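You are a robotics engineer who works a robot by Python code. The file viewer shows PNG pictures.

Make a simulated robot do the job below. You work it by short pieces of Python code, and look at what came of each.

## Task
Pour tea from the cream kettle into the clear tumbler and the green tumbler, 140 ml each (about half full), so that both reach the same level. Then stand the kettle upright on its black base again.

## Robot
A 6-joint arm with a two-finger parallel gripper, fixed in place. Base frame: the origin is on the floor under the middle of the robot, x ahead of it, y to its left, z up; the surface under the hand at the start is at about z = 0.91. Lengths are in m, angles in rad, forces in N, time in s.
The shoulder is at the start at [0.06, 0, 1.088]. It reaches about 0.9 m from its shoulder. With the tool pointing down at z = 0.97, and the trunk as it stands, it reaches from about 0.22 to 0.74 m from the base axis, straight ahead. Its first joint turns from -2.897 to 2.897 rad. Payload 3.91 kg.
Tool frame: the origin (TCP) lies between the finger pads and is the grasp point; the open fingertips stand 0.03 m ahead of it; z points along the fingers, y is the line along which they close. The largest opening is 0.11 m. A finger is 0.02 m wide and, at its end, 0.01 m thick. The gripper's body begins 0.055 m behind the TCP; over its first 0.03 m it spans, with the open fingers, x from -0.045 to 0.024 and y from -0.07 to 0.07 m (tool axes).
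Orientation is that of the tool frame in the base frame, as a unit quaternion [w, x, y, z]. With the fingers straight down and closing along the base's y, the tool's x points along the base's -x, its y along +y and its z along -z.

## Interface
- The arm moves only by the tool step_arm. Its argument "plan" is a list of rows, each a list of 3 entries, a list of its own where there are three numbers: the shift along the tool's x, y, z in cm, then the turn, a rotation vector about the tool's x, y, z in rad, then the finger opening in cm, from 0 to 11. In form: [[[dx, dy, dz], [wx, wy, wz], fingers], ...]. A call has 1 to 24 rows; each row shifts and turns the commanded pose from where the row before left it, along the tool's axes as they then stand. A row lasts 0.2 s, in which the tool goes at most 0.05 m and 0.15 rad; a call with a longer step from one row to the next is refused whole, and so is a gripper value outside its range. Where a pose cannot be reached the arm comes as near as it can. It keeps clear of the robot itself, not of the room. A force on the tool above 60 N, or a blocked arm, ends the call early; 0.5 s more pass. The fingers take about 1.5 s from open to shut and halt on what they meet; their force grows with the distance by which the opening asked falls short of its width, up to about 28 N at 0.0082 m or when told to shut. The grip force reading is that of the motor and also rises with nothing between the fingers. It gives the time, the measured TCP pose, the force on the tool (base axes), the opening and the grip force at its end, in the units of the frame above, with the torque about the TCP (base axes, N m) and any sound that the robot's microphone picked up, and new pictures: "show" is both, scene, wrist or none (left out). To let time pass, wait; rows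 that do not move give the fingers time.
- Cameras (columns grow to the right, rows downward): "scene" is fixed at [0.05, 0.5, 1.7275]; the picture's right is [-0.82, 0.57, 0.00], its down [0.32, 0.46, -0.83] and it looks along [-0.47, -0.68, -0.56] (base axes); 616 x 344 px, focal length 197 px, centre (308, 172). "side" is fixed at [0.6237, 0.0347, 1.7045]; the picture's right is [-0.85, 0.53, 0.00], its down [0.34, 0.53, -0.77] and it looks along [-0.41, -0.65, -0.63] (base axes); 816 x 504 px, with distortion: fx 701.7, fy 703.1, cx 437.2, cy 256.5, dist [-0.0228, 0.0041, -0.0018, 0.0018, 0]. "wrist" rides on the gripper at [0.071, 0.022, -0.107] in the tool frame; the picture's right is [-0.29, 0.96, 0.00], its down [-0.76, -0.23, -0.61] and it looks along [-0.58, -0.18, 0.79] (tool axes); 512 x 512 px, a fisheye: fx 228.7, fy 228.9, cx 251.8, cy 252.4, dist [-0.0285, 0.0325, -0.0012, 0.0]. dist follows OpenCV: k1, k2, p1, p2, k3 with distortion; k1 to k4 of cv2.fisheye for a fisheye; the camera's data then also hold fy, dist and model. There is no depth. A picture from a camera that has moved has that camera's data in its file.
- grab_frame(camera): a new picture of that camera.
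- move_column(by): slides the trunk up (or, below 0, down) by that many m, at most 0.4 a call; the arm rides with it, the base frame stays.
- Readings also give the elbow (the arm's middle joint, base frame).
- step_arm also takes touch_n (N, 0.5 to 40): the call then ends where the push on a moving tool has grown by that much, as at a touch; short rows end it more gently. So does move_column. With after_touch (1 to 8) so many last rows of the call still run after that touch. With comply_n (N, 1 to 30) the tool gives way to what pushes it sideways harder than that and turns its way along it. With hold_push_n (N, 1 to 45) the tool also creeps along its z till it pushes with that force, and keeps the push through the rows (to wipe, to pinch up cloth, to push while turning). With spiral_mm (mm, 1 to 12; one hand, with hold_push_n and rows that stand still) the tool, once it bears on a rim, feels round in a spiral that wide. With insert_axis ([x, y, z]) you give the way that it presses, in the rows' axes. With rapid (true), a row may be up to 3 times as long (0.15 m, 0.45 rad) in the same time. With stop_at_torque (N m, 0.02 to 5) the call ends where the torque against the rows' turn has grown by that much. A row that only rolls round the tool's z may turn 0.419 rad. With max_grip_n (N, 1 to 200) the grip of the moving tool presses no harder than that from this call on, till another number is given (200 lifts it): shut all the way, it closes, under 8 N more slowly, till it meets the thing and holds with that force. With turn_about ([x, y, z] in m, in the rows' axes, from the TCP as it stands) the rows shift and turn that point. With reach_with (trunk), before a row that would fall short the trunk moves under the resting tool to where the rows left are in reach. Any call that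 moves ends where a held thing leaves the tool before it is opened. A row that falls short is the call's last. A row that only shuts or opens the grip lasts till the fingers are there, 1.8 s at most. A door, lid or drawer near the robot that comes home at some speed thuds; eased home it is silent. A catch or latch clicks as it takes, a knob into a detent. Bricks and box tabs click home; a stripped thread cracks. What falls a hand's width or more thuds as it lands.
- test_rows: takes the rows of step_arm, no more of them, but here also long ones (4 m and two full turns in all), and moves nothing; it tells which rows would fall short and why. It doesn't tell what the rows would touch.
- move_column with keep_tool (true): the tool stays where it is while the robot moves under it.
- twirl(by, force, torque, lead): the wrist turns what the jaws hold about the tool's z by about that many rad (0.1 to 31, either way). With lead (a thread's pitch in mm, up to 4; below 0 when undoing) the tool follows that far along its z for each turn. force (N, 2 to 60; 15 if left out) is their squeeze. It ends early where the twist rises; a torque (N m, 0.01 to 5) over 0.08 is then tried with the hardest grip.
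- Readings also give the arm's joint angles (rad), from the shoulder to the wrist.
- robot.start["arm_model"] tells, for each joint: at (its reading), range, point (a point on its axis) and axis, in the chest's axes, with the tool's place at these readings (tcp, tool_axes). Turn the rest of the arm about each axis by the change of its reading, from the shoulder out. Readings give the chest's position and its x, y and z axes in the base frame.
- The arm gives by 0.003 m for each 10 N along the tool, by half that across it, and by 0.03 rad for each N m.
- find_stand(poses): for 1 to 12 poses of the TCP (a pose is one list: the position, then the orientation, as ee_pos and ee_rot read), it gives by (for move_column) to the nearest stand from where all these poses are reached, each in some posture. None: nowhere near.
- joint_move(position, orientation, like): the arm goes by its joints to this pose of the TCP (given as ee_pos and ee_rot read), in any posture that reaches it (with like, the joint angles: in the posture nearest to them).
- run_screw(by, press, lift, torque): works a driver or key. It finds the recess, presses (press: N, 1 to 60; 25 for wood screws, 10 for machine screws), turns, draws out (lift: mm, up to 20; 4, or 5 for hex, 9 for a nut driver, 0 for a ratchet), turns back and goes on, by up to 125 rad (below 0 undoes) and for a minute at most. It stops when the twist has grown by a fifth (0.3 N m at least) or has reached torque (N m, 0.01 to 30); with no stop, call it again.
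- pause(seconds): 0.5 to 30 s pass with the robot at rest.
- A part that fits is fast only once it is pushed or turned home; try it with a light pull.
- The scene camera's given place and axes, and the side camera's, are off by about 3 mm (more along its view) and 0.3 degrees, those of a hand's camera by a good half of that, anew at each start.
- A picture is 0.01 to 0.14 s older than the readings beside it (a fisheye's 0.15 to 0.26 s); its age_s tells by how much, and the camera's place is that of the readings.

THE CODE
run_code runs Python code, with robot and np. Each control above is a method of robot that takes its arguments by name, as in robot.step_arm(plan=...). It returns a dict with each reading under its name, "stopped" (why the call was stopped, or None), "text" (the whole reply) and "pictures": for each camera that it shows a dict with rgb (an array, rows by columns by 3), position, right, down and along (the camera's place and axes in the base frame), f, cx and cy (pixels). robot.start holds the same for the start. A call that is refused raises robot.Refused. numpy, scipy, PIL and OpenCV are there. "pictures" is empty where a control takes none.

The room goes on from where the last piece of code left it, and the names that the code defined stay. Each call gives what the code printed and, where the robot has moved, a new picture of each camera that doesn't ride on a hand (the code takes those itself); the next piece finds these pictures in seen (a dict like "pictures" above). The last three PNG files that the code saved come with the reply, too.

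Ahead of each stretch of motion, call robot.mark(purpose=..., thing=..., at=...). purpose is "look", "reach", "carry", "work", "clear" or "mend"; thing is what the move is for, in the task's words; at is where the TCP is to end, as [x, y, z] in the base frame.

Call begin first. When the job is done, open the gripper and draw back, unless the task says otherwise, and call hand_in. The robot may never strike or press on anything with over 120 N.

Request:
begin()

```text
The code runs in /workdir/runs/start0.
clock: 0.0
ee_pos: [0.3099, -0.249, 1.2547]
ee_rot: [0.001, 0.0, 1.0, 0.0]
ft_force: [0.4, 0.4, -0.2]
wrist_torque: [-0.01, 0.02, 0.03]
grip_width: 0.11
finger_force: 0.2
joint angles: [0.782, 0.124, 0.0, 1.333, 0.0, 1.684, -0.782]
elbow: [0.0703, -0.0106, 1.4554]
trunk travel left (down, up): [-0.528, 0.062]
chest position: [0.0002, -0.0004, 1.0877]
chest axes: [[1.0, 0.0, -0.0001], [0.0, 1.0, 0.0], [0.0001, 0.0, 1.0]]
at 0 s; pictures: scene, side
```

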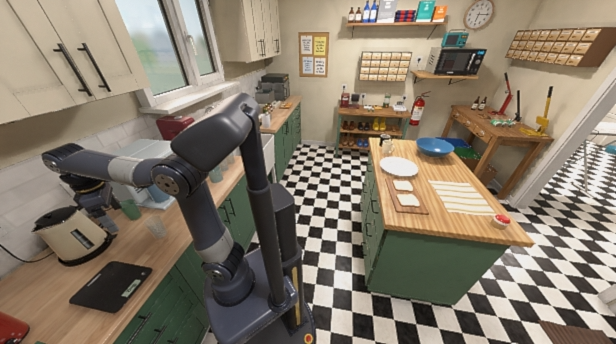

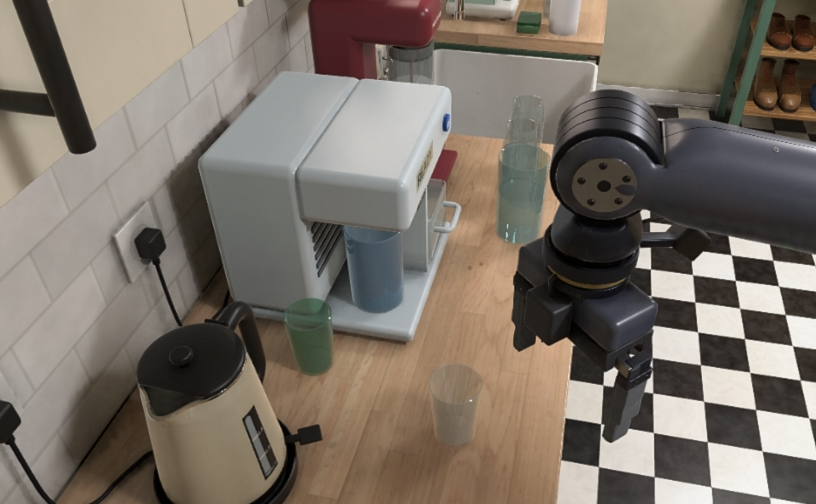

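```python
from PIL import Image
import cv2, json
print({k:v for k,v in robot.start.items() if k!='pictures'})
P={}
for c in ['scene','side','wrist']:
    r=robot.grab_frame(camera=c)
    p=r['pictures'][c]
    P[c]=p
    print(c,{k:v for k,v in p.items() if k!='rgb'})
Image.fromarray(P['wrist']['rgb']).resize((1024,1024),Image.LANCZOS).save('w0.png')
Image.fromarray(P['side']['rgb']).resize((1632,1008),Image.LANCZOS).save('s0.png')
Image.fromarray(P['scene']['rgb'][120:344,0:300]).resize((1500,1120),Image.LANCZOS).save('c0.png')
```

```text
{'stopped': None, 'text': 'clock: 0.0\nee_pos: [0.3099, -0.249, 1.2547]\nee_rot: [0.001, 0.0, 1.0, 0.0]\nft_force: [0.4, 0.4, -0.2]\nwrist_torque: [-0.01, 0.02, 0.03]\ngrip_width: 0.11\nfinger_force: 0.2\njoint angles: [0.782, 0.124, 0.0, 1.333, 0.0, 1.684, -0.782]\nelbow: [0.0703, -0.0106, 1.4554]\ntrunk travel left (down, up): [-0.528, 0.062]\nchest position: [0.0002, -0.0004, 1.0877]\nchest axes: [[1.0, 0.0, -0.0001], [0.0, 1.0, 0.0], [0.0001, 0.0, 1.0]]', 'clock': 0.0, 'ee_pos': [0.3099, -0.249, 1.2547], 'ee_rot': [0.001, 0.0, 1.0, 0.0], 'ft_force': [0.4, 0.4, -0.2], 'wrist_torque': [-0.01, 0.02, 0.03], 'grip_width': 0.11, 'finger_force': 0.2, 'joint angles': [0.782, 0.124, 0.0, 1.333, 0.0, 1.684, -0.782], 'elbow': [0.0703, -0.0106, 1.4554], 'trunk travel left (down, up)': [-0.528, 0.062], 'chest position': [0.0002, -0.0004, 1.0877], 'chest axes': [[1.0, 0.0, -0.0001], [0.0, 1.0, 0.0], [0.0001, 0.0, 1.0]], 'arm_model': {'at': [0.78278, 0.12444, 0.0, 1.33343, 0.0, 1.68372, -0.78278], 'range': [[-2.86234, 2.86234], [-1.46608, 2.05949], [0.0, 0.0], [0.03491, 2.6529], [-2.86234, 2.86234], [-2.00713, 2.00713], [-3.00197, 3.00197]], 'point': [[0.0599, 0.0, -0.1655], [0.0599, 0.0, 0.0002], [0.0694, -0.0096, 0.1085], [0.0707, -0.0109, 0.3651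], [0.1489, -0.0886, 0.3474], [0.3098, -0.2487, 0.3732], [0.3098, -0.2487, 0.3032]], 'axis': [[0.0001, 0.0, -1.0], [0.7053, 0.709, 0.0001], [0.0, 0.0, 0.0], [0.7053, 0.709, 0.0001], [0.7044, -0.7008, 0.1128], [0.7053, 0.7089, 0.0], [0.0001, 0.0, -1.0]], 'slides': [False, False, False, False, False, False, False], 'tcp': [0.3098, -0.2487, 0.1682], 'tool_axes': [[-1.0, 0.0001, -0.0001], [0.0001, 1.0, 0.0], [0.0001, 0.0, -1.0]]}}
scene {'position': array([0.05  , 0.5   , 1.7275]), 'right': array([-0.8188,  0.5741,  0.    ]), 'down': array([ 0.3237,  0.4617, -0.8259]), 'along': array([-0.4741, -0.6762, -0.5639]), 'f': 196.7, 'cx': 308.0, 'cy': 172.0, 'age_s': 0.084}
side {'position': array([0.6237, 0.0347, 1.7045]), 'right': array([-0.8451,  0.5346,  0.    ]), 'down': array([ 0.3379,  0.5342, -0.7749]), 'along': array([-0.4143, -0.6549, -0.6321]), 'f': 701.7, 'cx': 437.2, 'cy': 256.5, 'fy': 703.1, 'dist': array([-0.0228,  0.0041, -0.0018,  0.0018,  0.    ]), 'model': 'radial', 'age_s': 0.105}
wrist {'position': array([ 0.24  , -0.2271,  1.3619]), 'right': array([ 0.2909,  0.9568, -0.    ]), 'down': array([ 0.7594, -0.2309,  0.6083]), 'along': array([ 0.582 , -0.1771, -0.7936]), 'f': 228.7, 'cx': 251.8, 'cy': 252.4, 'fy': 228.9, 'dist': array([-0.0285,  0.0325, -0.0012,  0.    ]), 'model': 'fisheye', 'age_s': 0.222}
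at 0 s; pictures: w0.png, s0.png, c0.png
```

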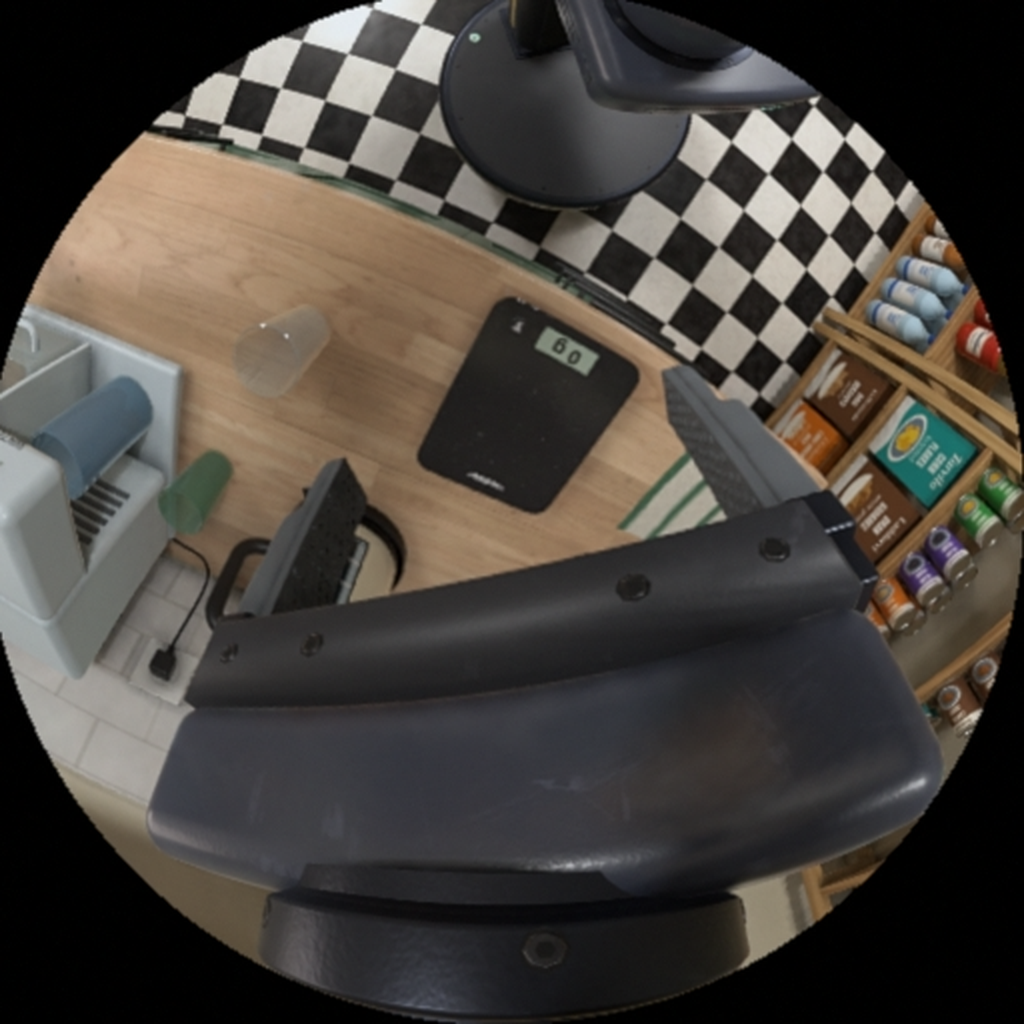

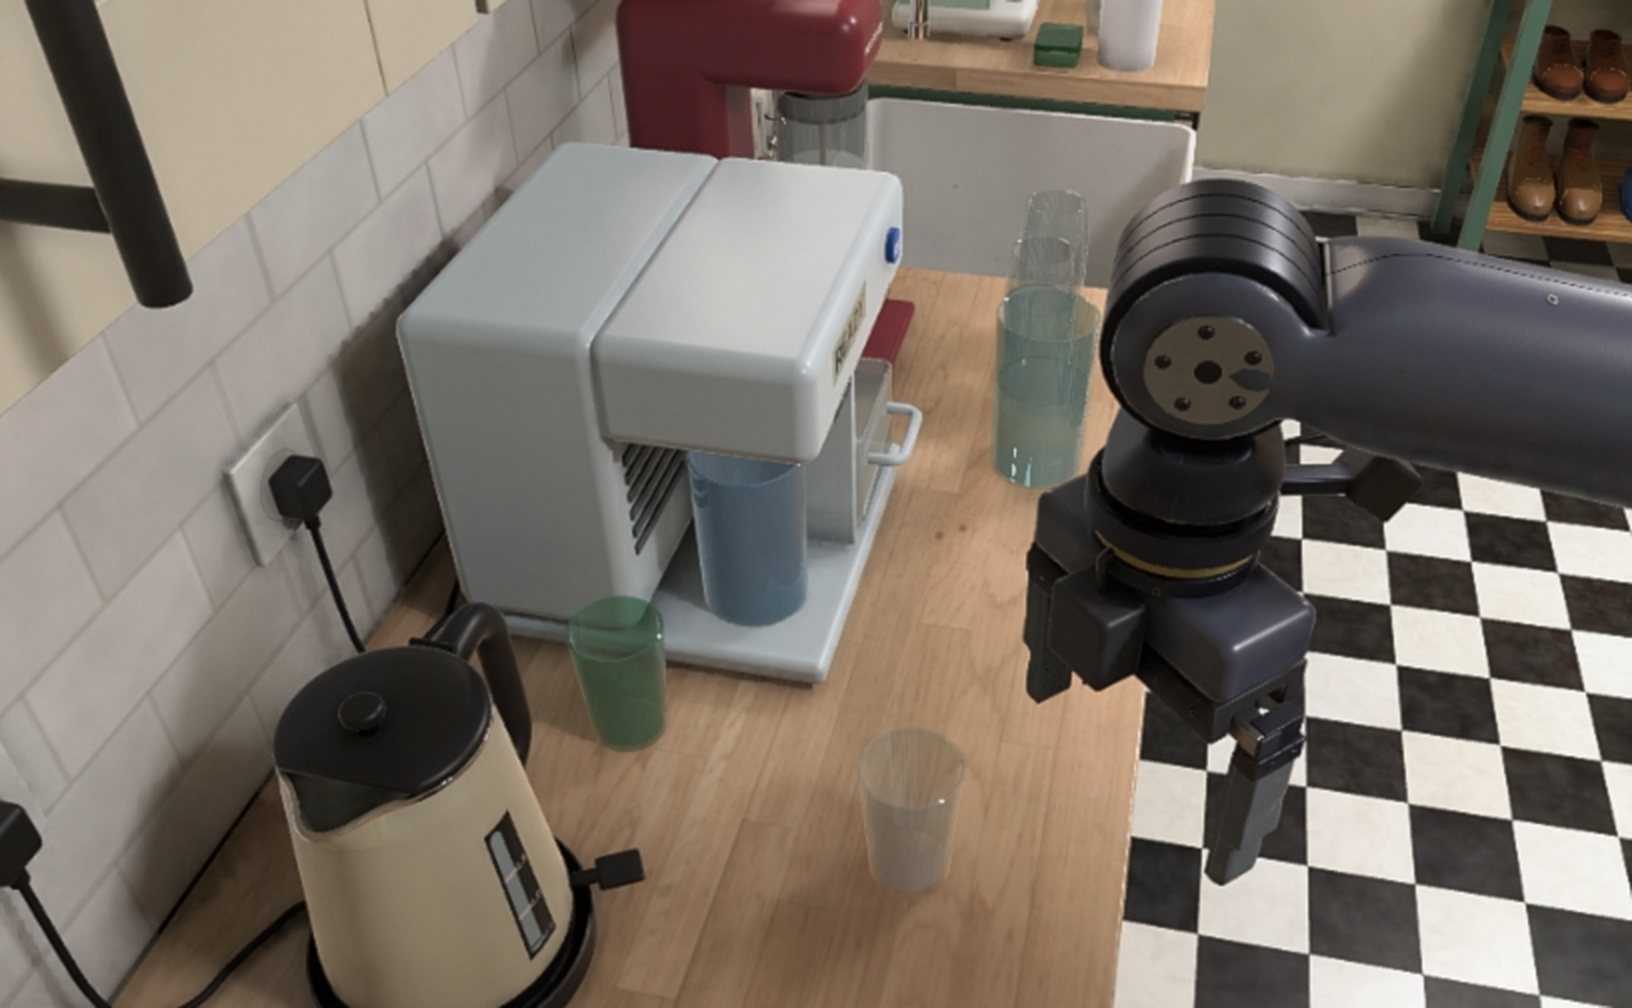

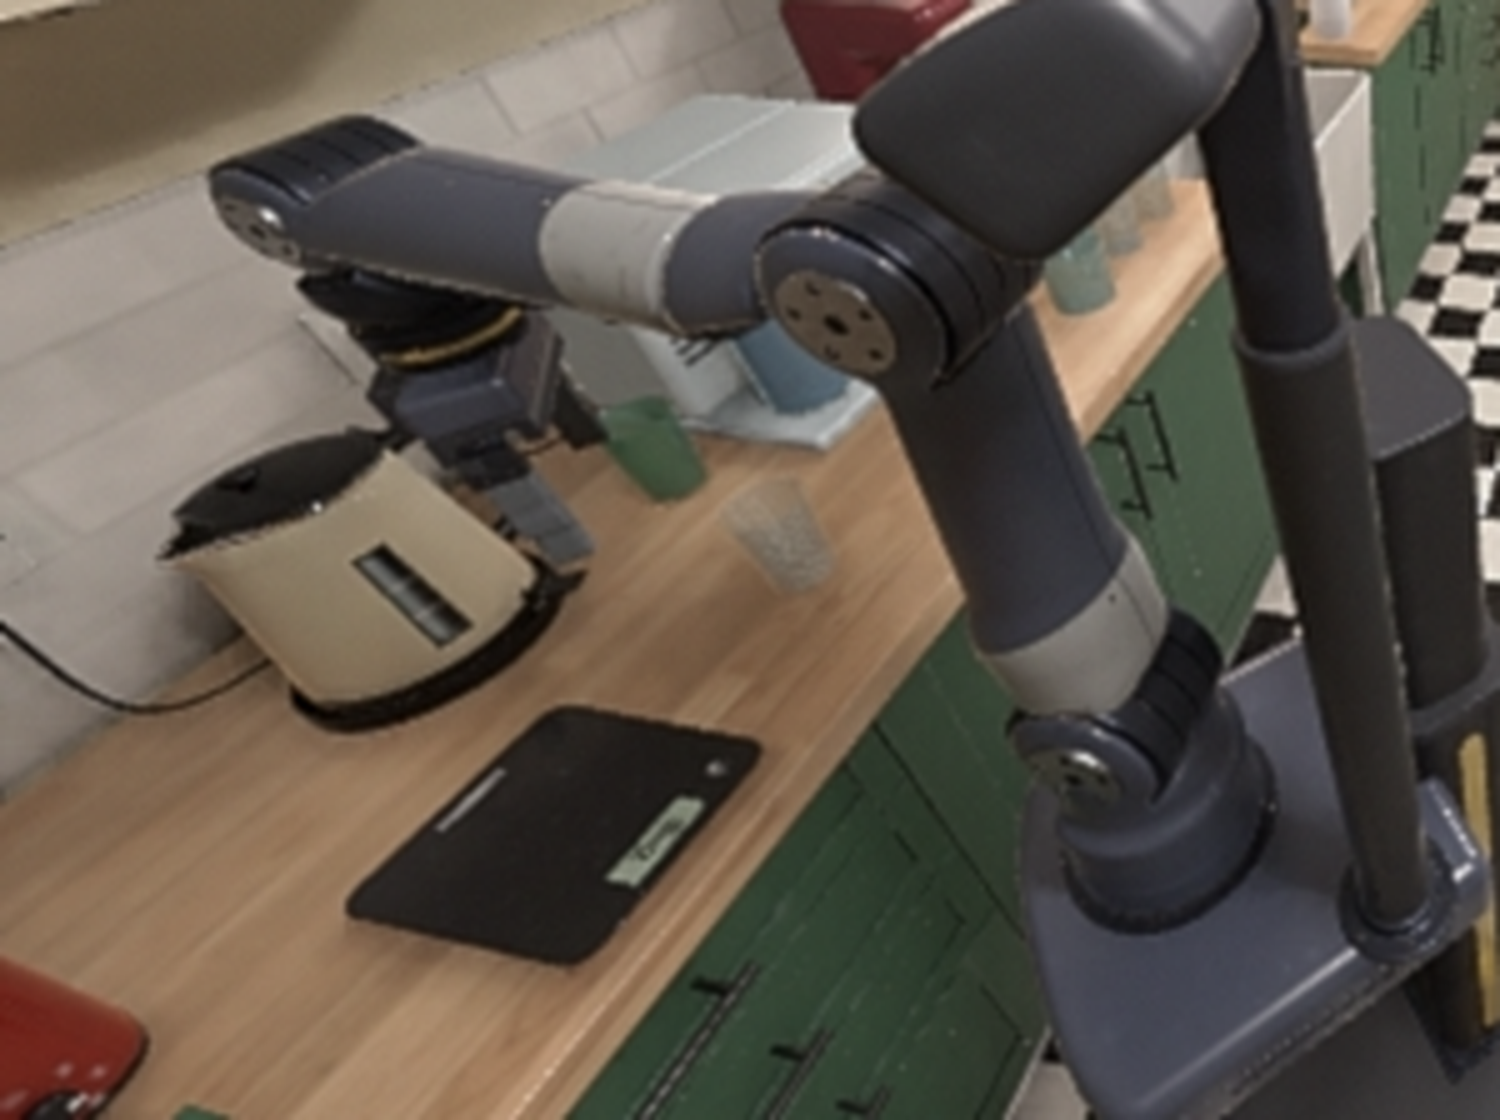

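```python
from scipy.spatial.transform import Rotation as Rot
from scipy.optimize import least_squares
from PIL import ImageDraw
np.set_printoptions(precision=4,suppress=True,linewidth=150)
def camR(p): return np.array([p['right'],p['down'],p['along']],float)
def Kmat(p): return np.array([[p['f'],0,p['cx']],[0,p.get('fy',p['f']),p['cy']],[0,0,1]],float)
def proj(p,X):
    X=np.atleast_2d(np.array(X,float)); C=(X-p['position'])@camR(p).T
    m=p.get('model')
    if m=='fisheye':
        r=np.hypot(C[:,0],C[:,1]); th=np.arctan2(r,C[:,2]); k=p['dist']
        td=th*(1+k[0]*th**2+k[1]*th**4+k[2]*th**6+k[3]*th**8)
        return np.c_[p['f']*td*C[:,0]/r+p['cx'],p['fy']*td*C[:,1]/r+p['cy']]
    d=np.array(p['dist'],float) if m else np.zeros(5)
    return cv2.projectPoints(C.reshape(-1,1,3),np.zeros(3),np.zeros(3),Kmat(p),d)[0].reshape(-1,2)
def ray(p,uv):
    m=p.get('model'); u,v=uv
    if m=='fisheye':
        x=(u-p['cx'])/p['f']; y=(v-p['cy'])/p['fy']; td=np.hypot(x,y); th=td; k=p['dist']
        for i in range(30):
            th-= (th*(1+k[0]*th**2+k[1]*th**4+k[2]*th**6)-td)/(1+3*k[0]*th**2+5*k[1]*th**4+7*k[2]*th**6)
        c=np.array([np.sin(th)*x/td,np.sin(th)*y/td,np.cos(th)])
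    else:
        d=np.array(p['dist'],float) if m else np.zeros(5)
        x,y=cv2.undistortPoints(np.array([[[u,v]]],float),Kmat(p),d).ravel(); c=np.array([x,y,1])
    w=c@camR(p); return w/np.linalg.norm(w)
def onz(p,uv,z):
    d=ray(p,uv); return p['position']+d*(z-p['position'][2])/d[2]
def tri(obs):
    A=np.zeros((3,3)); b=np.zeros(3)
    for p,uv in obs:
        d=ray(p,uv); M=np.eye(3)-np.outer(d,d); A+=M; b+=M@p['position']
    X=np.linalg.solve(A,b)
    return X,[np.round(proj(p,X)[0]-uv,1) for p,uv in obs]
def avg(cam,n=8):
    ps=[robot.grab_frame(camera=cam)['pictures'][cam] for i in range(n)]
    p=dict(ps[-1]); p['rgb']=np.clip(np.mean([q['rgb'].astype(float) for q in ps],0)+.5,0,255).astype(np.uint8); return p
def crop(p,box,s,name,pts=None,grid=True,gamma=1.0,lines=None):
    x0,y0,x1,y1=box
    a=p['rgb'][y0:y1,x0:x1]
    if gamma!=1: a=(255*(a/255.)**gamma).astype(np.uint8)
    im=Image.fromarray(a).resize((a.shape[1]*s,a.shape[0]*s),Image.BICUBIC)
    d=ImageDraw.Draw(im)
    T=lambda u,v:((u-x0+.5)*s,(v-y0+.5)*s)
    if grid:
        st=10 if s>=5 else 20
        for u in range((x0//st+1)*st,x1,st):
            X,_=T(u,0); d.line([X,0,X,8],fill=(255,255,0)); d.text((X-8,10),str(u),fill=(255,255,0))
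            for v in range((y0//st+1)*st,y1,st):
                X,Y=T(u,v); d.point([X,Y],fill=(255,255,0)); d.point([X+1,Y],fill=(255,255,0))
        for v in range((y0//st+1)*st,y1,st):
            _,Y=T(0,v); d.line([0,Y,8,Y],fill=(255,255,0)); d.text((10,Y-5),str(v),fill=(255,255,0))
    if pts is not None:
        for u,v in proj(p,pts):
            X,Y=T(u,v); d.ellipse([X-1,Y-1,X+1,Y+1],fill=(255,0,0))
    if lines is not None:
        for L in lines:
            d.line([T(u,v) for u,v in proj(p,L)],fill=(255,0,0))
    im.save(name)
for c in ['scene','side','wrist']: P[c]=avg(c)
crop(P['side'],(120,280,350,504),5,'a.png',gamma=0.7)
crop(P['side'],(270,280,500,460),6,'b.png')
crop(P['scene'],(20,190,180,280),9,'c.png',gamma=0.7)
print(robot.grab_frame(camera='side')['text'])
```

```text
taken
at 0 s; pictures: a.png, b.png, c.png
```

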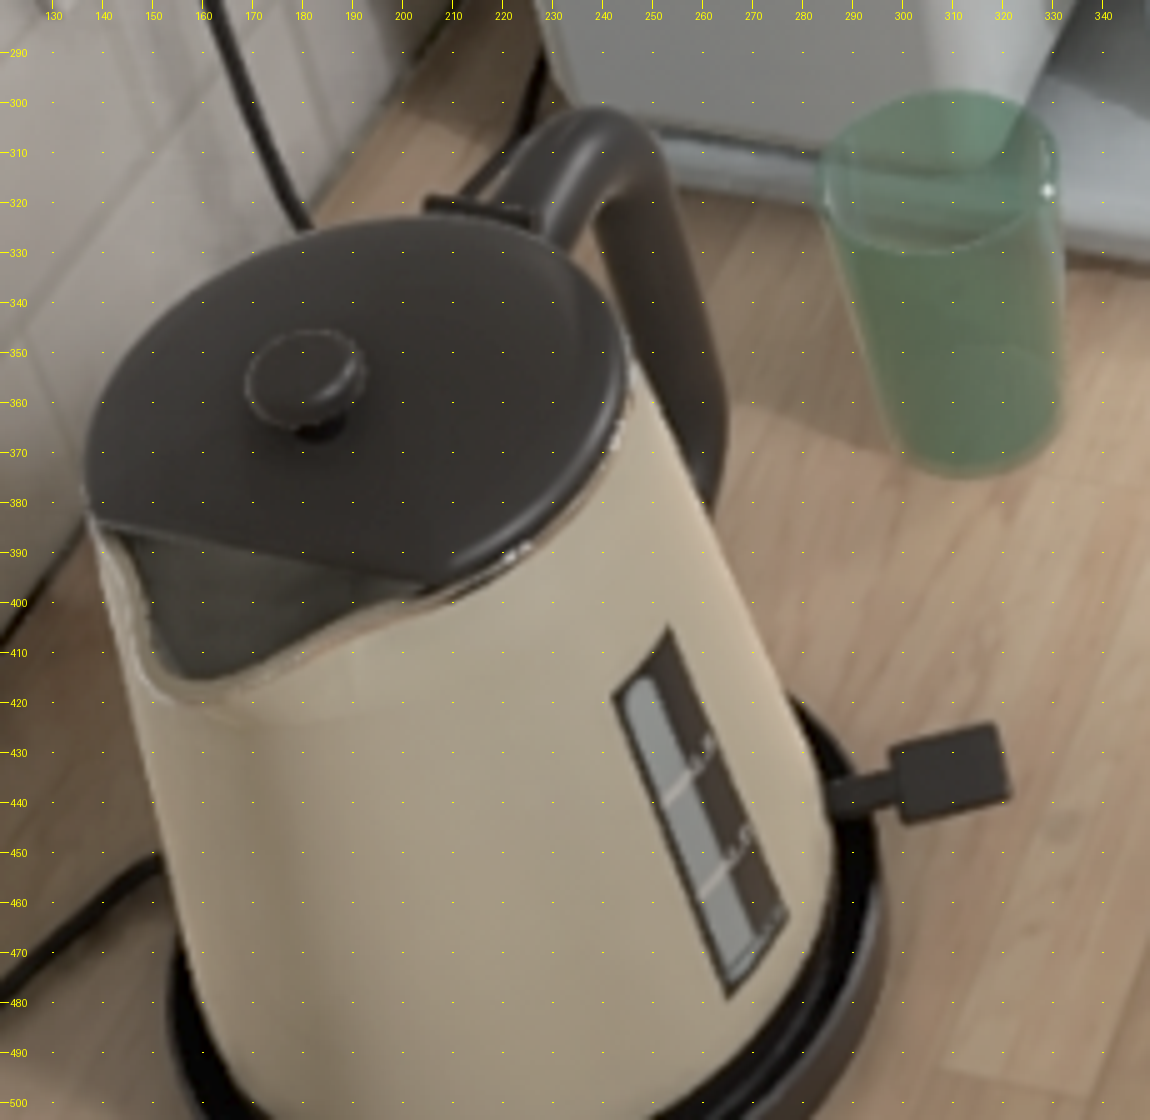

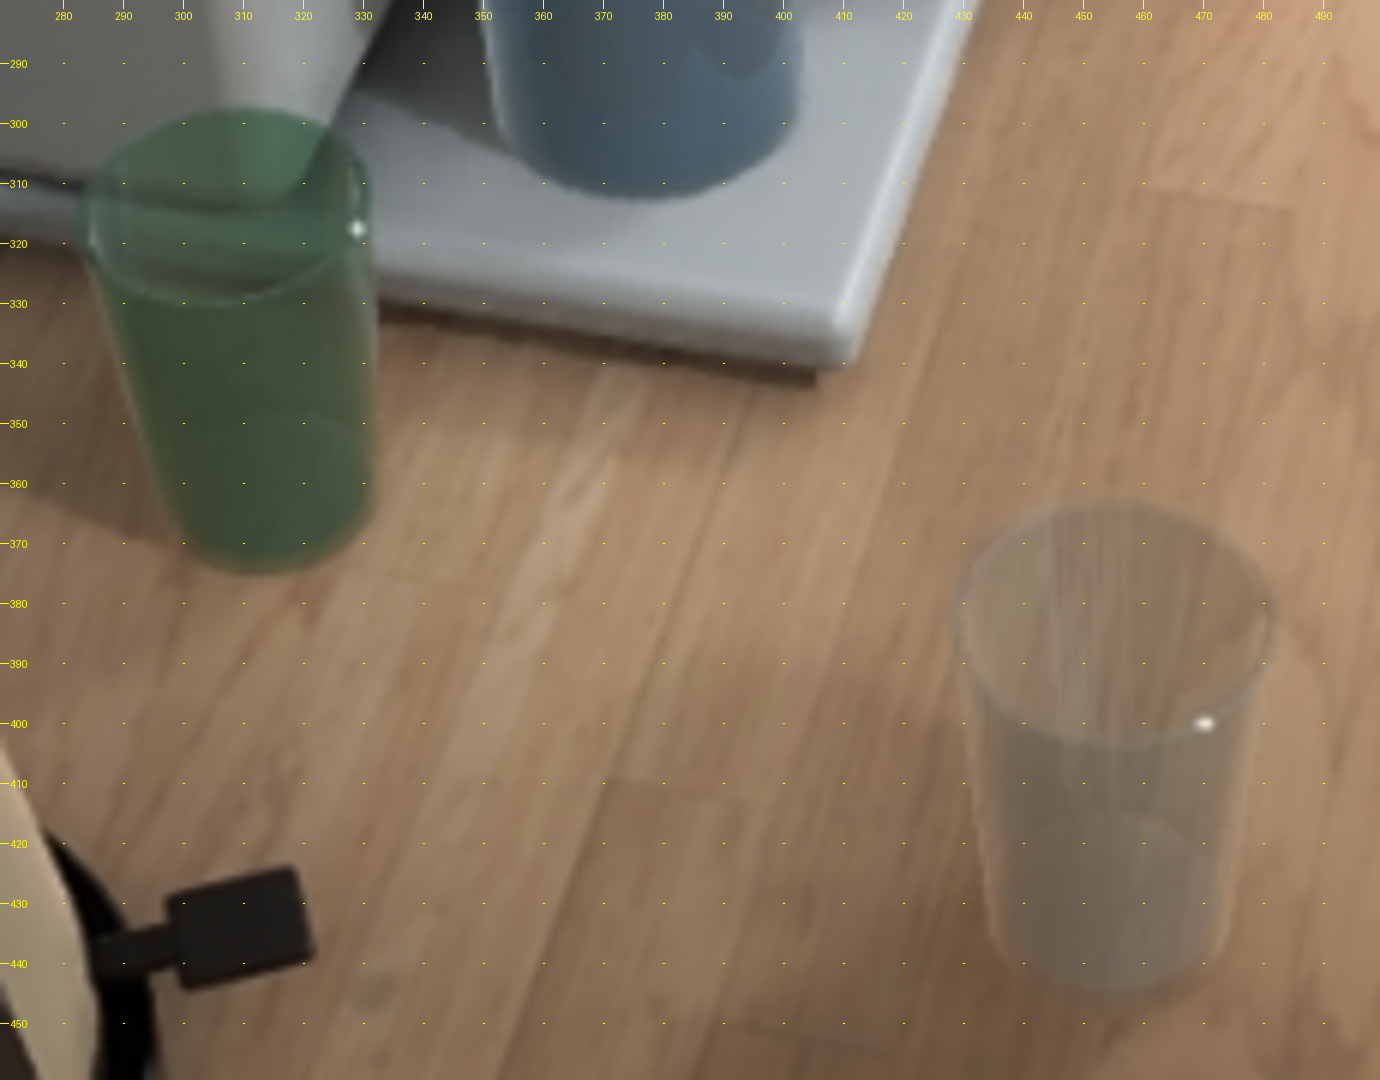

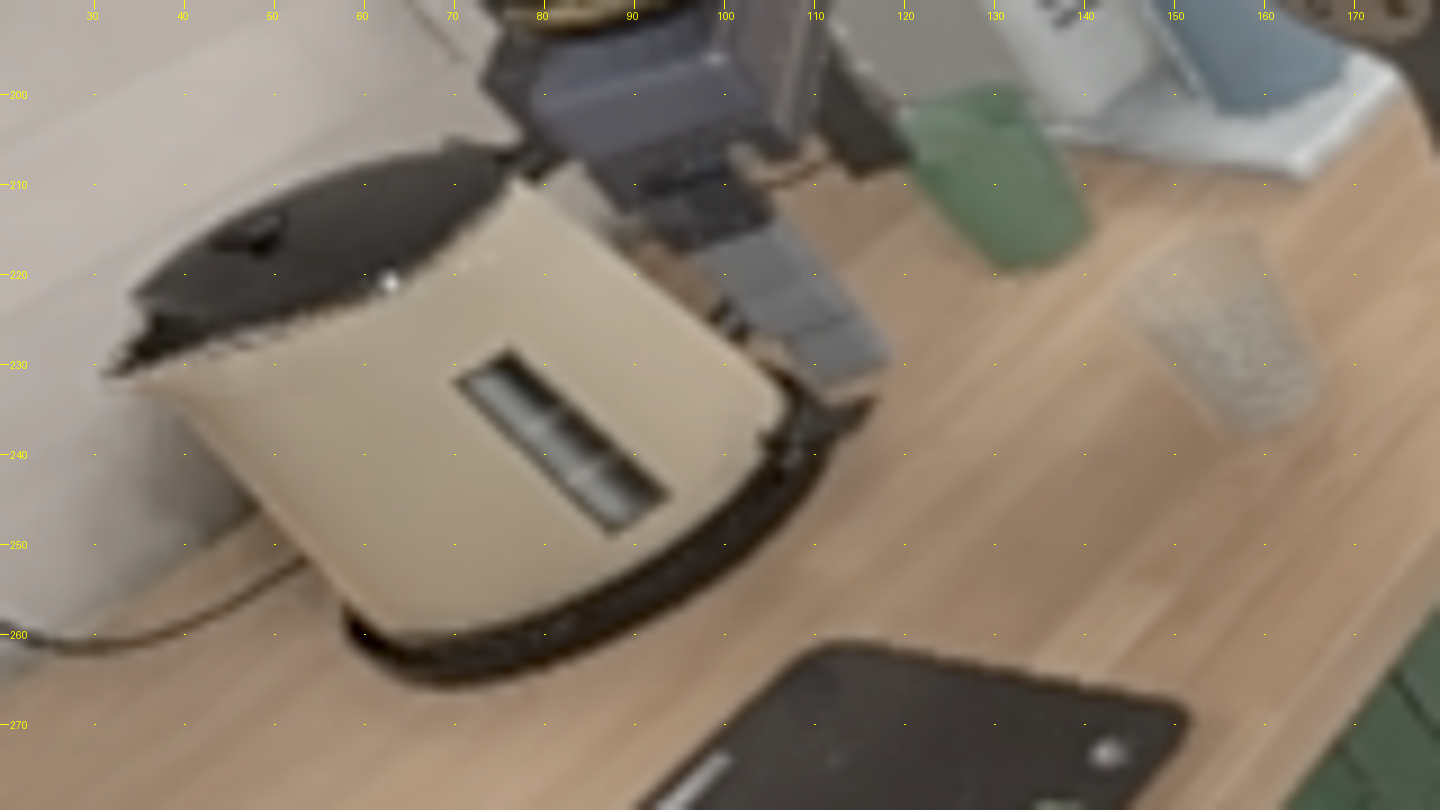

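```python
crop(P['wrist'],(60,130,230,330),6,'a.png',gamma=0.7)
S,C,W=P['side'],P['scene'],P['wrist']
print('spout',tri([(S,(156.5,419)),(C,(31,231.5))]))
print('knob',tri([(S,(180.5,355)),(C,(46,214))]))
print('win TL',tri([(S,(241.7,418.7)),(C,(70,232))]))
print('win TR',tri([(S,(253.3,404.5)),(C,(76.3,228.2))]))
print('win BL',tri([(S,(265,480)),(C,(87.6,249.2))]))
print('win BR',tri([(S,(277.5,462.5)),(C,(94,244.5))]))
print('green rim',tri([(S,(307.3,313.7)),(C,(126.5,202.5)),(W,(90,255))]))
print('green bot',tri([(S,(315,362)),(C,(134.5,216)),(W,(106,234))]))
print('clear rim',tri([(S,(455,383.5)),(C,(151,220)),(W,(131,181))]))
print('clear bot',tri([(S,(454.5,430.5)),(C,(160,234)),(W,(152,164))]))
for n,uv in dict(gb=(315,362),cb=(454.5,430.5),edge1=(558,500),edge2=(571,350),wall1=(60,497),wall2=(215,272),mach=(405,343),mach2=(240,316)).items(): print(n,onz(S,uv,0.91))
```

```text
spout (array([ 0.6274, -0.4994,  1.1227]), [array([ 0.1, -0.2]), array([-0.,  0.])])
knob (array([ 0.5825, -0.5427,  1.1527]), [array([0. , 0.2]), array([ 0. , -0.1])])
win TL (array([ 0.5471, -0.4966,  1.0684]), [array([-0.2,  1.6]), array([ 0.2, -0.5])])
win TR (array([ 0.5292, -0.507 ,  1.0699]), [array([-0.2,  2. ]), array([ 0.2, -0.5])])
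win BL (array([ 0.5422, -0.4845,  0.9608]), [array([-0.1,  1.1]), array([ 0.2, -0.3])])
win BR (array([ 0.5207, -0.4962,  0.9645]), [array([-0.2,  1.7]), array([ 0.2, -0.5])])
green rim (array([ 0.3935, -0.6766,  1.0097]), [array([-0.1, -0.7]), array([ 0.1, -0. ]), array([ 0.4, -0. ])])
green bot (array([ 0.3953, -0.6757,  0.9147]), [array([-1.2, -2.7]), array([ 0.6, -0.6]), array([ 2.5, -0.5])])
clear rim (array([ 0.2879, -0.4562,  1.0127]), [array([-1.1, -1.7]), array([ 0.8, -0.6]), array([2.7, 0.5])])
clear bot (array([ 0.2871, -0.4565,  0.9118]), [array([-1.3, -0.4]), array([ 1. , -0.9]), array([2.3, 0.6])])
gb [ 0.3947 -0.674   0.91  ]
cb [ 0.2852 -0.456   0.91  ]
edge1 [ 0.2338 -0.2972  0.91  ]
edge2 [ 0.0505 -0.4858  0.91  ]
wall1 [ 0.7678 -0.6362  0.91  ]
wall2 [ 0.4548 -0.9599  0.91  ]
mach [ 0.2592 -0.6354  0.91  ]
mach2 [ 0.4562 -0.8307  0.91  ]
at 0 s; pictures: a.png
```

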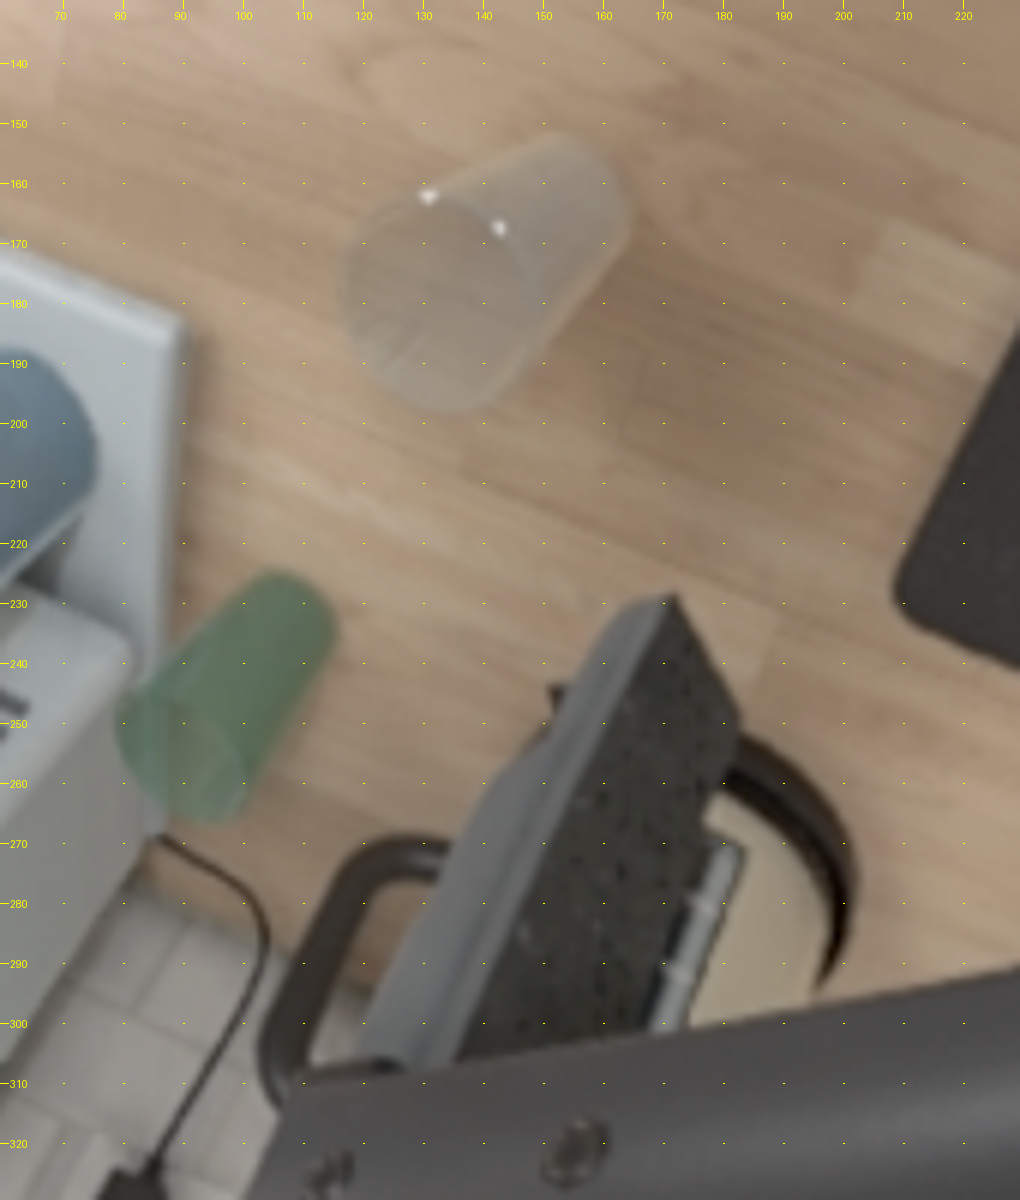

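```python
s2=np.sqrt(.5)
U=np.array([s2,s2,0]);Wd=np.array([s2,-s2,0]);Z=np.array([0,0,1.])
def uw(X): X=np.array(X); return np.array([X@U,X@Wd,X@Z]).T
def xyz(u,w,z): return u*U+w*Wd+z*Z
def circ(c,r,n=90):
    t=np.linspace(0,2*np.pi,n); return np.array(c)+r*np.c_[np.cos(t),np.sin(t),0*t]
def cdist(p,c,r,pts):
    q=proj(p,circ(c,r,1500)); m=q.mean(0)
    out=[]
    for a in pts:
        d=np.linalg.norm(q-a,axis=1); i=d.argmin(); t=q[(i+1)%1499]-q[i-1 if i else -2]; n=np.array([t[1],-t[0]]); n/=np.linalg.norm(n)
        out.append((a-q[i])@n)
    return np.array(out)
rim=np.array([(136.5,375),(140,358),(150,345),(170,330),(200,323),(225,326),(240,338),(246,355),(243,370),(235,382),(222,393),(210,399)])
for z in (1.12,1.125,1.13):
    r=least_squares(lambda x:cdist(S,[x[0],x[1],z],x[2],rim),[.57,-.55,.06],diff_step=1e-3); print(z,r.x,uw([*r.x[:2],z]),r.fun.round(1))
for n,uv in dict(lidL=(139,383),lidR=(206,396),hL=(204.5,320),hR=(225,322.5),spout=(156.5,419),htop=(240,303)).items(): print(n,uw(onz(S,uv,1.125)))
def onw(p,uv,w):
    d=ray(p,uv); return p['position']+d*(w-p['position']@Wd)/(d@Wd)
for uv in [(133,272.5),(126,272),(120,275),(116,283),(110,295),(106.5,304),(108,311)]: print('W',uv,uw(onw(W,uv,0.797)))
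for uv in [(222,322),(232,309),(240,305),(246,318),(252,340),(258,362),(257,376)]: print('S',uv,uw(onw(S,uv,0.797)))
print('lever',tri([(S,(310,434)),(C,(113,235.5))]))
print('mach top', tri([(S,(199,161)),(C,(108,155))]), tri([(S,(283,72)),(C,(139,139))]))
crop(C,(0,0,300,200),5,'a.png')
crop(W,(0,130,260,512),3,'b.png')
crop(S,(0,0,480,360),3,'c.png')
```

```text
1.12 [ 0.5722 -0.5598  0.0609] [0.0088 0.8004 1.12  ] [ 1.4  0.1 -0.2 -1.6 -0.8 -0.6  1.4  1.2 -0.  -0.7 -1.  -0.7]
1.125 [ 0.5726 -0.5547  0.0604] [0.0127 0.7971 1.125 ] [ 1.4  0.1 -0.2 -1.6 -0.8 -0.6  1.4  1.2 -0.  -0.7 -1.  -0.7]
1.13 [ 0.5731 -0.5496  0.0599] [0.0166 0.7939 1.13  ] [ 1.4  0.1 -0.2 -1.6 -0.8 -0.6  1.4  1.2 -0.  -0.7 -1.  -0.7]
lidL [0.0531 0.8385 1.125 ]
lidR [0.0531 0.7595 1.125 ]
hL [-0.0515  0.8146  1.125 ]
hR [-0.053  0.789  1.125]
spout [0.0921 0.7952 1.125 ]
htop [-0.0881  0.7861  1.125 ]
W (133, 272.5) [-0.0902  0.797   0.9711]
W (126, 272) [-0.1076  0.797   0.979 ]
W (120, 275) [-0.1178  0.797   0.9961]
W (116, 283) [-0.1166  0.797   1.0244]
W (110, 295) [-0.1155  0.797   1.0639]
W (106.5, 304) [-0.1129  0.797   1.0906]
W (108, 311) [-0.1023  0.797   1.106 ]
S (222, 322) [-0.0588  0.797   1.1186]
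S (232, 309) [-0.0848  0.797   1.1157]
S (240, 305) [-0.1033  0.797   1.1055]
S (246, 318) [-0.1094  0.797   1.0772]
S (252, 340) [-0.111   0.797   1.0354]
S (258, 362) [-0.1126  0.797   0.991 ]
S (257, 376) [-0.1024  0.797   0.9738]
lever (array([ 0.4644, -0.5277,  0.949 ]), [array([ 0., -0.]), array([0., 0.])])
mach top (array([ 0.4301, -0.9545,  1.155 ]), [array([  0.9, -14.2]), array([-0.2,  3.8])]) (array([ 0.2617, -1.0094,  1.2136]), [array([0. , 0.6]), array([-0. , -0.2])])
at 0 s; pictures: a.png, b.png, c.png
```

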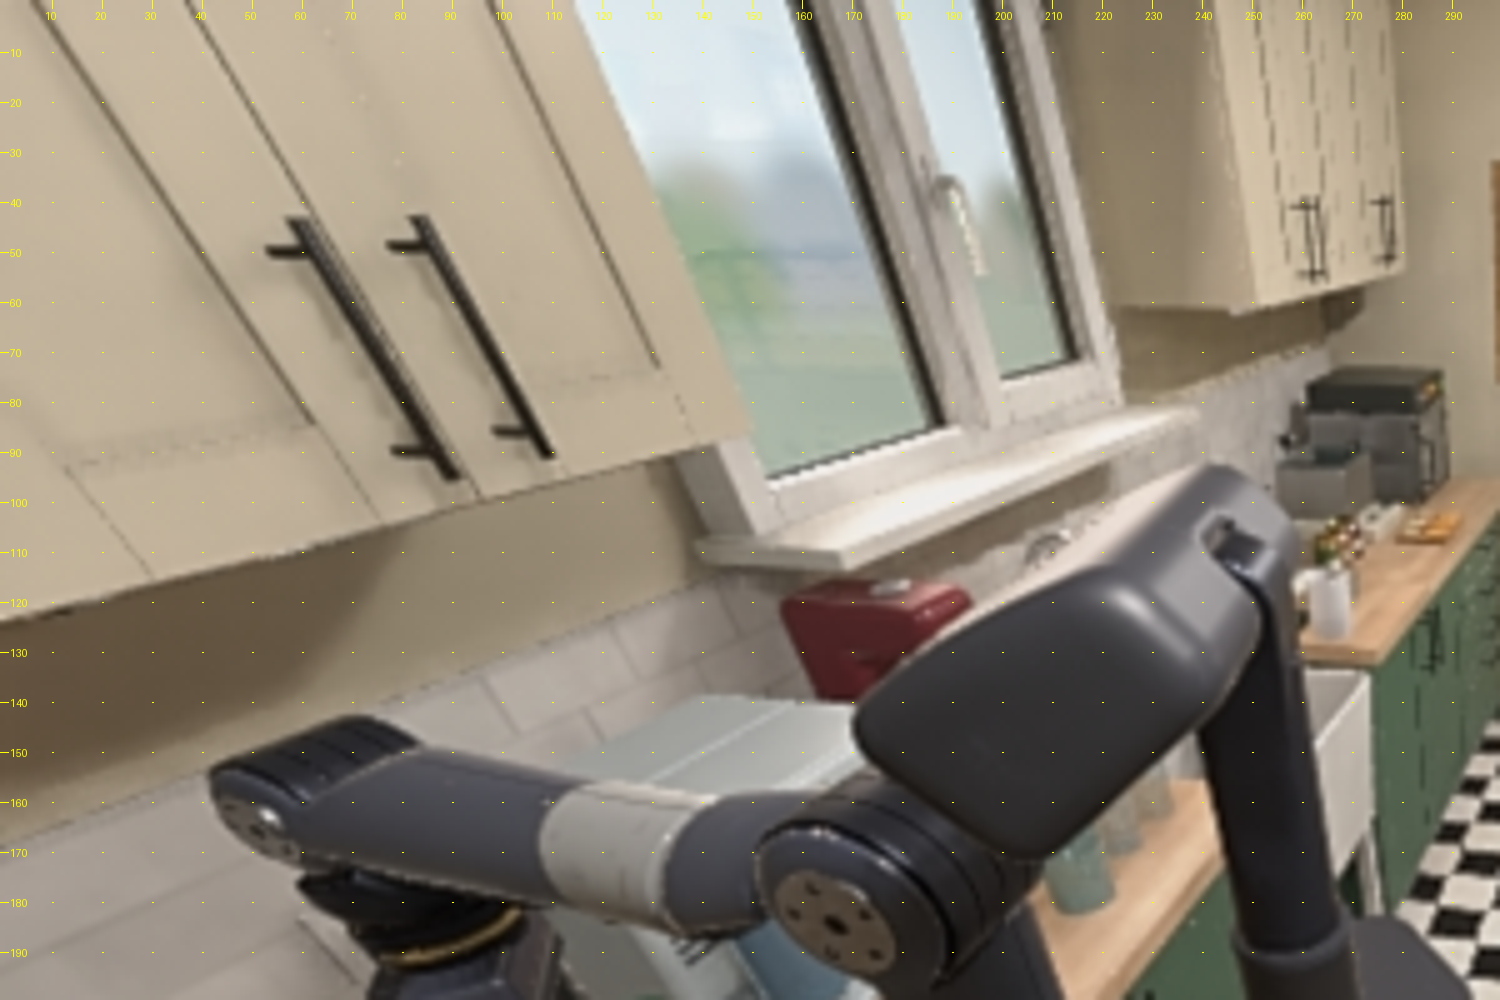

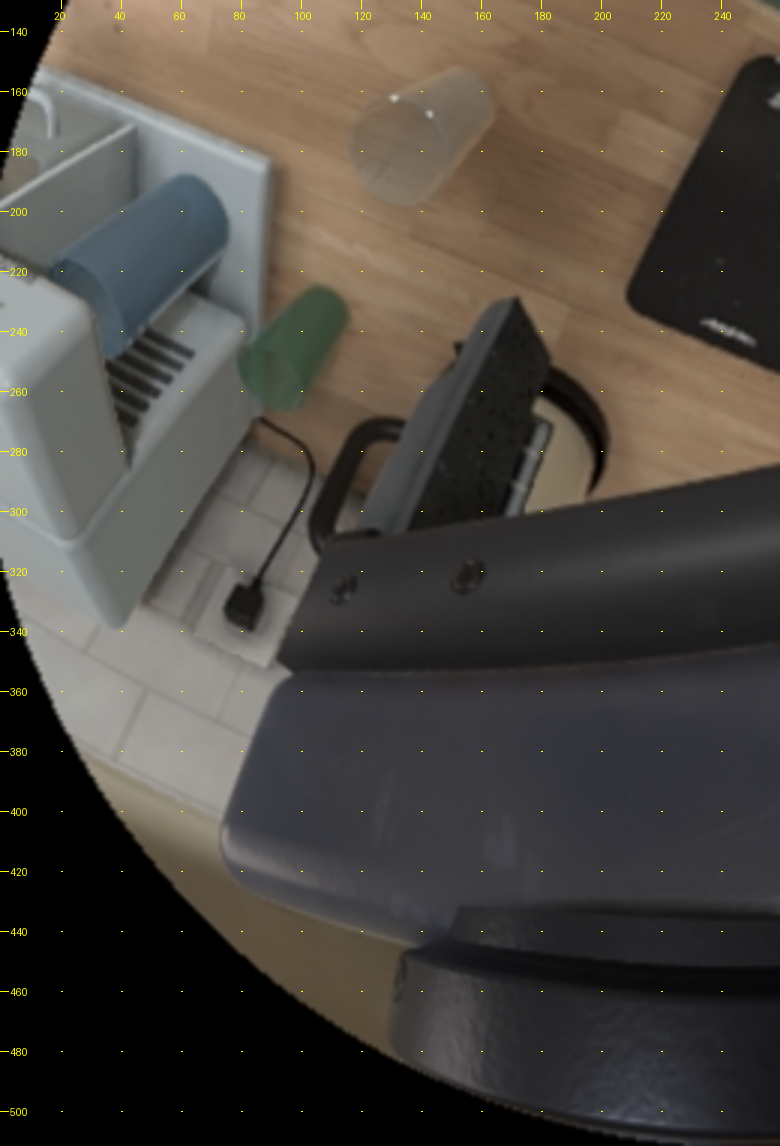

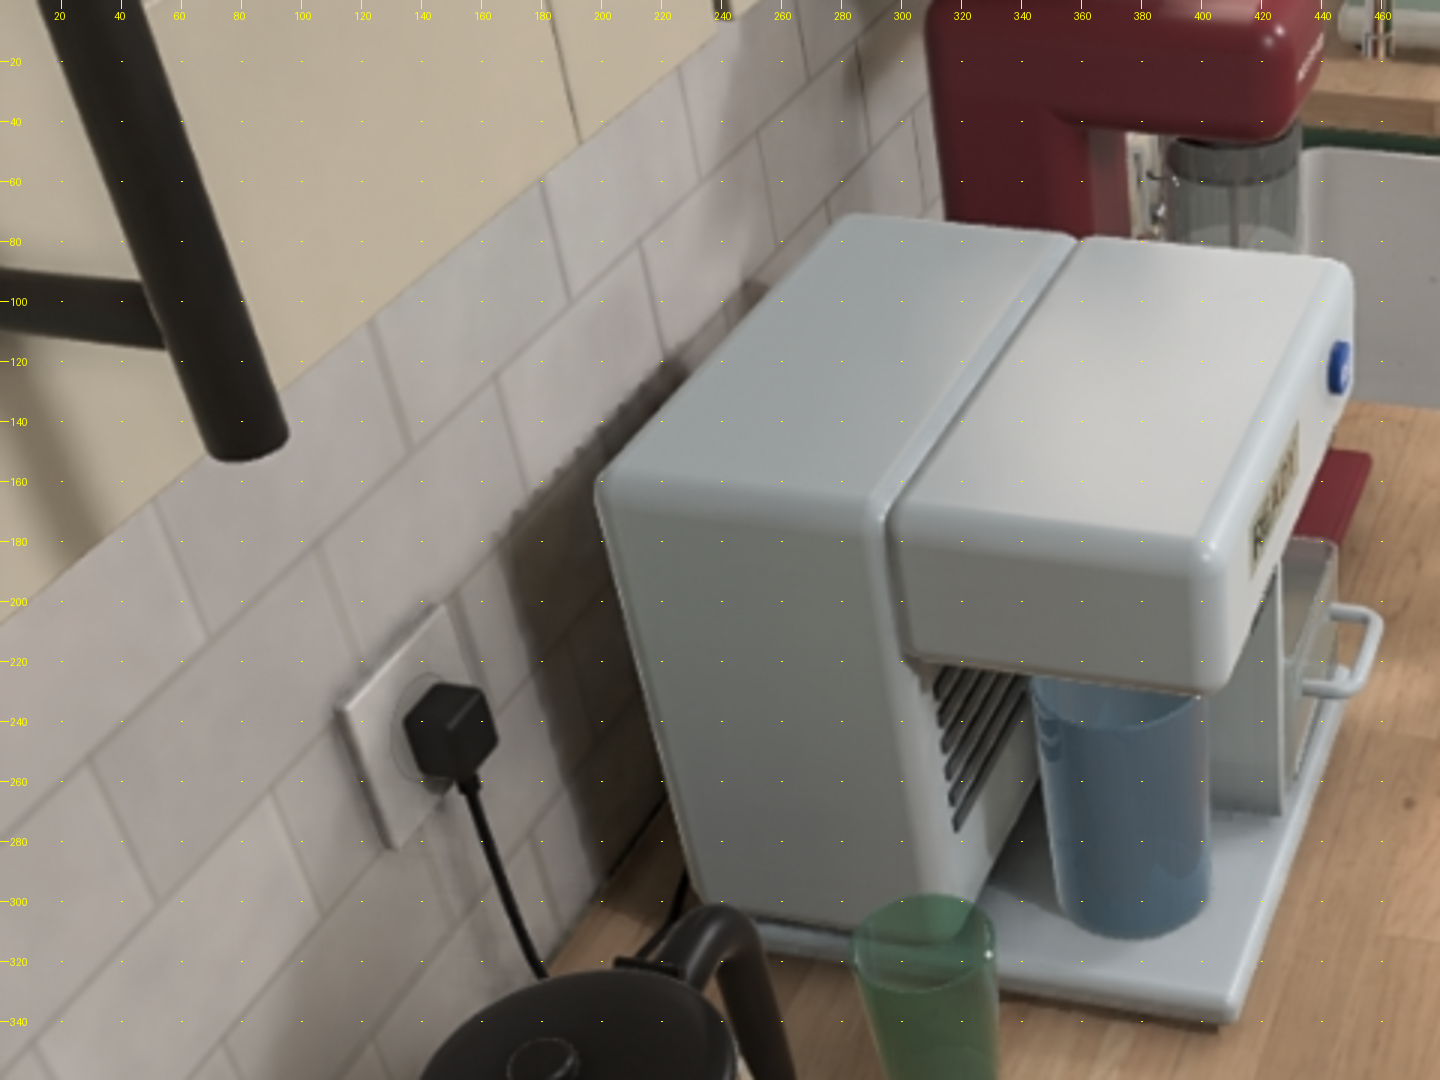

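```python
def onu(p,uv,u):
    d=ray(p,uv); return p['position']+d*(u-p['position']@U)/(d@U)
X,e=tri([(S,(82,148)),(C,(109,90.5))]); print('cab handle',uw(X),e)
X,e=tri([(S,(193,48)),(C,(139,89))]); print('cab',uw(X),e); zc=X[2]
for uv in [(0,124),(96,99),(150,87)]: print(uw(onz(C,uv,zc)))
for uv in [(0,208),(240,4)]: print(uw(onz(S,uv,zc)))
for a,b in [((199,161),(39,339)),((294,170),(22,311)),((410,333),(89,184))]:
    X,e=tri([(S,a),(W,b)]); print('mach',uw(X),e)
for uv in [(199,161),(294,170),(402,183),(404,230),(305,219),(232,304),(410,333)]: print(uv,uw(onu(S,uv,-0.27)))
for uv in [(257,148),(320,186),(270,258),(207,230)]: print('scale',uw(onz(W,uv,0.93)))
for uv in [(110,260),(153,268),(116,313),(68,302)]: print('scale',uw(onz(C,uv,0.93)))
X,e=tri([(S,(150,243)),(W,(81,331))]); print('plug',uw(X),e)
AM=robot.start['arm_model']
q0=np.array(AM['at']);Pt=np.array(AM['point']);Ax=np.array(AM['axis']);RG=np.array(AM['range'])
R0=np.array(AM['tool_axes']).T; T0=np.array(AM['tcp'])
def rv(v): return Rot.from_rotvec(v).as_matrix()
def fk(q,cz=1.0877,full=False):
    R=np.eye(3);t=np.zeros(3);pts=[]
    for i in range(7):
        pts.append(R@Pt[i]+t+[0,0,cz])
        if i==2: continue
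        Ri=rv(Ax[i]/np.linalg.norm(Ax[i])*(q[i]-q0[i]))
        t=R@(Pt[i]-Ri@Pt[i])+t; R=R@Ri
    out=(R@T0+t+[0,0,cz],R@R0)
    return out+(np.array(pts),) if full else out
idx=[0,1,3,4,5,6]
def ik(p,R,qi,cz=1.0877):
    def f(x):
        q=np.zeros(7);q[idx]=x; a,b=fk(q,cz); return np.r_[a-p,0.2*Rot.from_matrix(b@R.T).as_rotvec()]
    r=least_squares(f,np.clip(np.array(qi)[idx],RG[idx,0]+1e-4,RG[idx,1]-1e-4),bounds=(RG[idx,0],RG[idx,1]))
    q=np.zeros(7);q[idx]=r.x; return q,np.linalg.norm(r.fun)
print(fk(q0))
print(np.linalg.norm(Pt[3]-Pt[1]),np.linalg.norm(Pt[5]-Pt[3]),np.linalg.norm(T0-Pt[5]))
crop(S,(490,80,760,460),3,'a.png',gamma=0.6)
```

```text
cab handle [-0.2084  0.8023  1.4406] [array([ 140.4, -141.4]), array([-44.6,  31.8])]
cab [-0.6497  1.0236  1.3419] [array([ 38.2, -84. ]), array([-10.1,  21.9])]
[-0.3325  1.5003  1.3419]
[-0.859   1.5404  1.3419]
[-1.3143  1.5002  1.3419]
[0.0519 0.9145 1.3419]
[-0.4757  0.926   1.3419]
mach [-0.2652  0.9137  1.2043] [array([ 0.3, -1.7]), array([ 0.8, -0.3])]
mach [-0.2663  0.7752  1.2082] [array([ 0.4, -1.7]), array([ 1. , -0.3])]
mach [-0.2668  0.6238  0.9318] [array([0.2, 0.7]), array([-0.4,  0.2])]
(199, 161) [-0.27    0.918   1.1982]
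(294, 170) [-0.27    0.7779  1.2029]
(402, 183) [-0.27    0.6288  1.2037]
(404, 230) [-0.27    0.6284  1.1277]
(305, 219) [-0.27    0.7724  1.1232]
(232, 304) [-0.27    0.9227  0.9292]
(410, 333) [-0.27    0.625   0.9299]
scale [0.058  0.4013 0.93  ]
scale [0.2077 0.4052 0.93  ]
scale [0.212  0.6167 0.93  ]
scale [0.0461 0.6139 0.93  ]
scale [0.055  0.6137 0.93  ]
scale [0.0541 0.4005 0.93  ]
scale [0.2189 0.3954 0.93  ]
scale [0.2199 0.6018 0.93  ]
plug [-0.1917  0.9731  1.1078] [array([ 0.1, -1.3]), array([ 0.5, -0.2])]
(array([ 0.3098, -0.2487,  1.2559]), array([[-1.    ,  0.0001,  0.0001],
       [ 0.0001,  1.    ,  0.    ],
       [-0.0001,  0.    , -1.    ]]))
0.36522248014053027 0.33731774338151854 0.205
at 0 s; pictures: a.png
```

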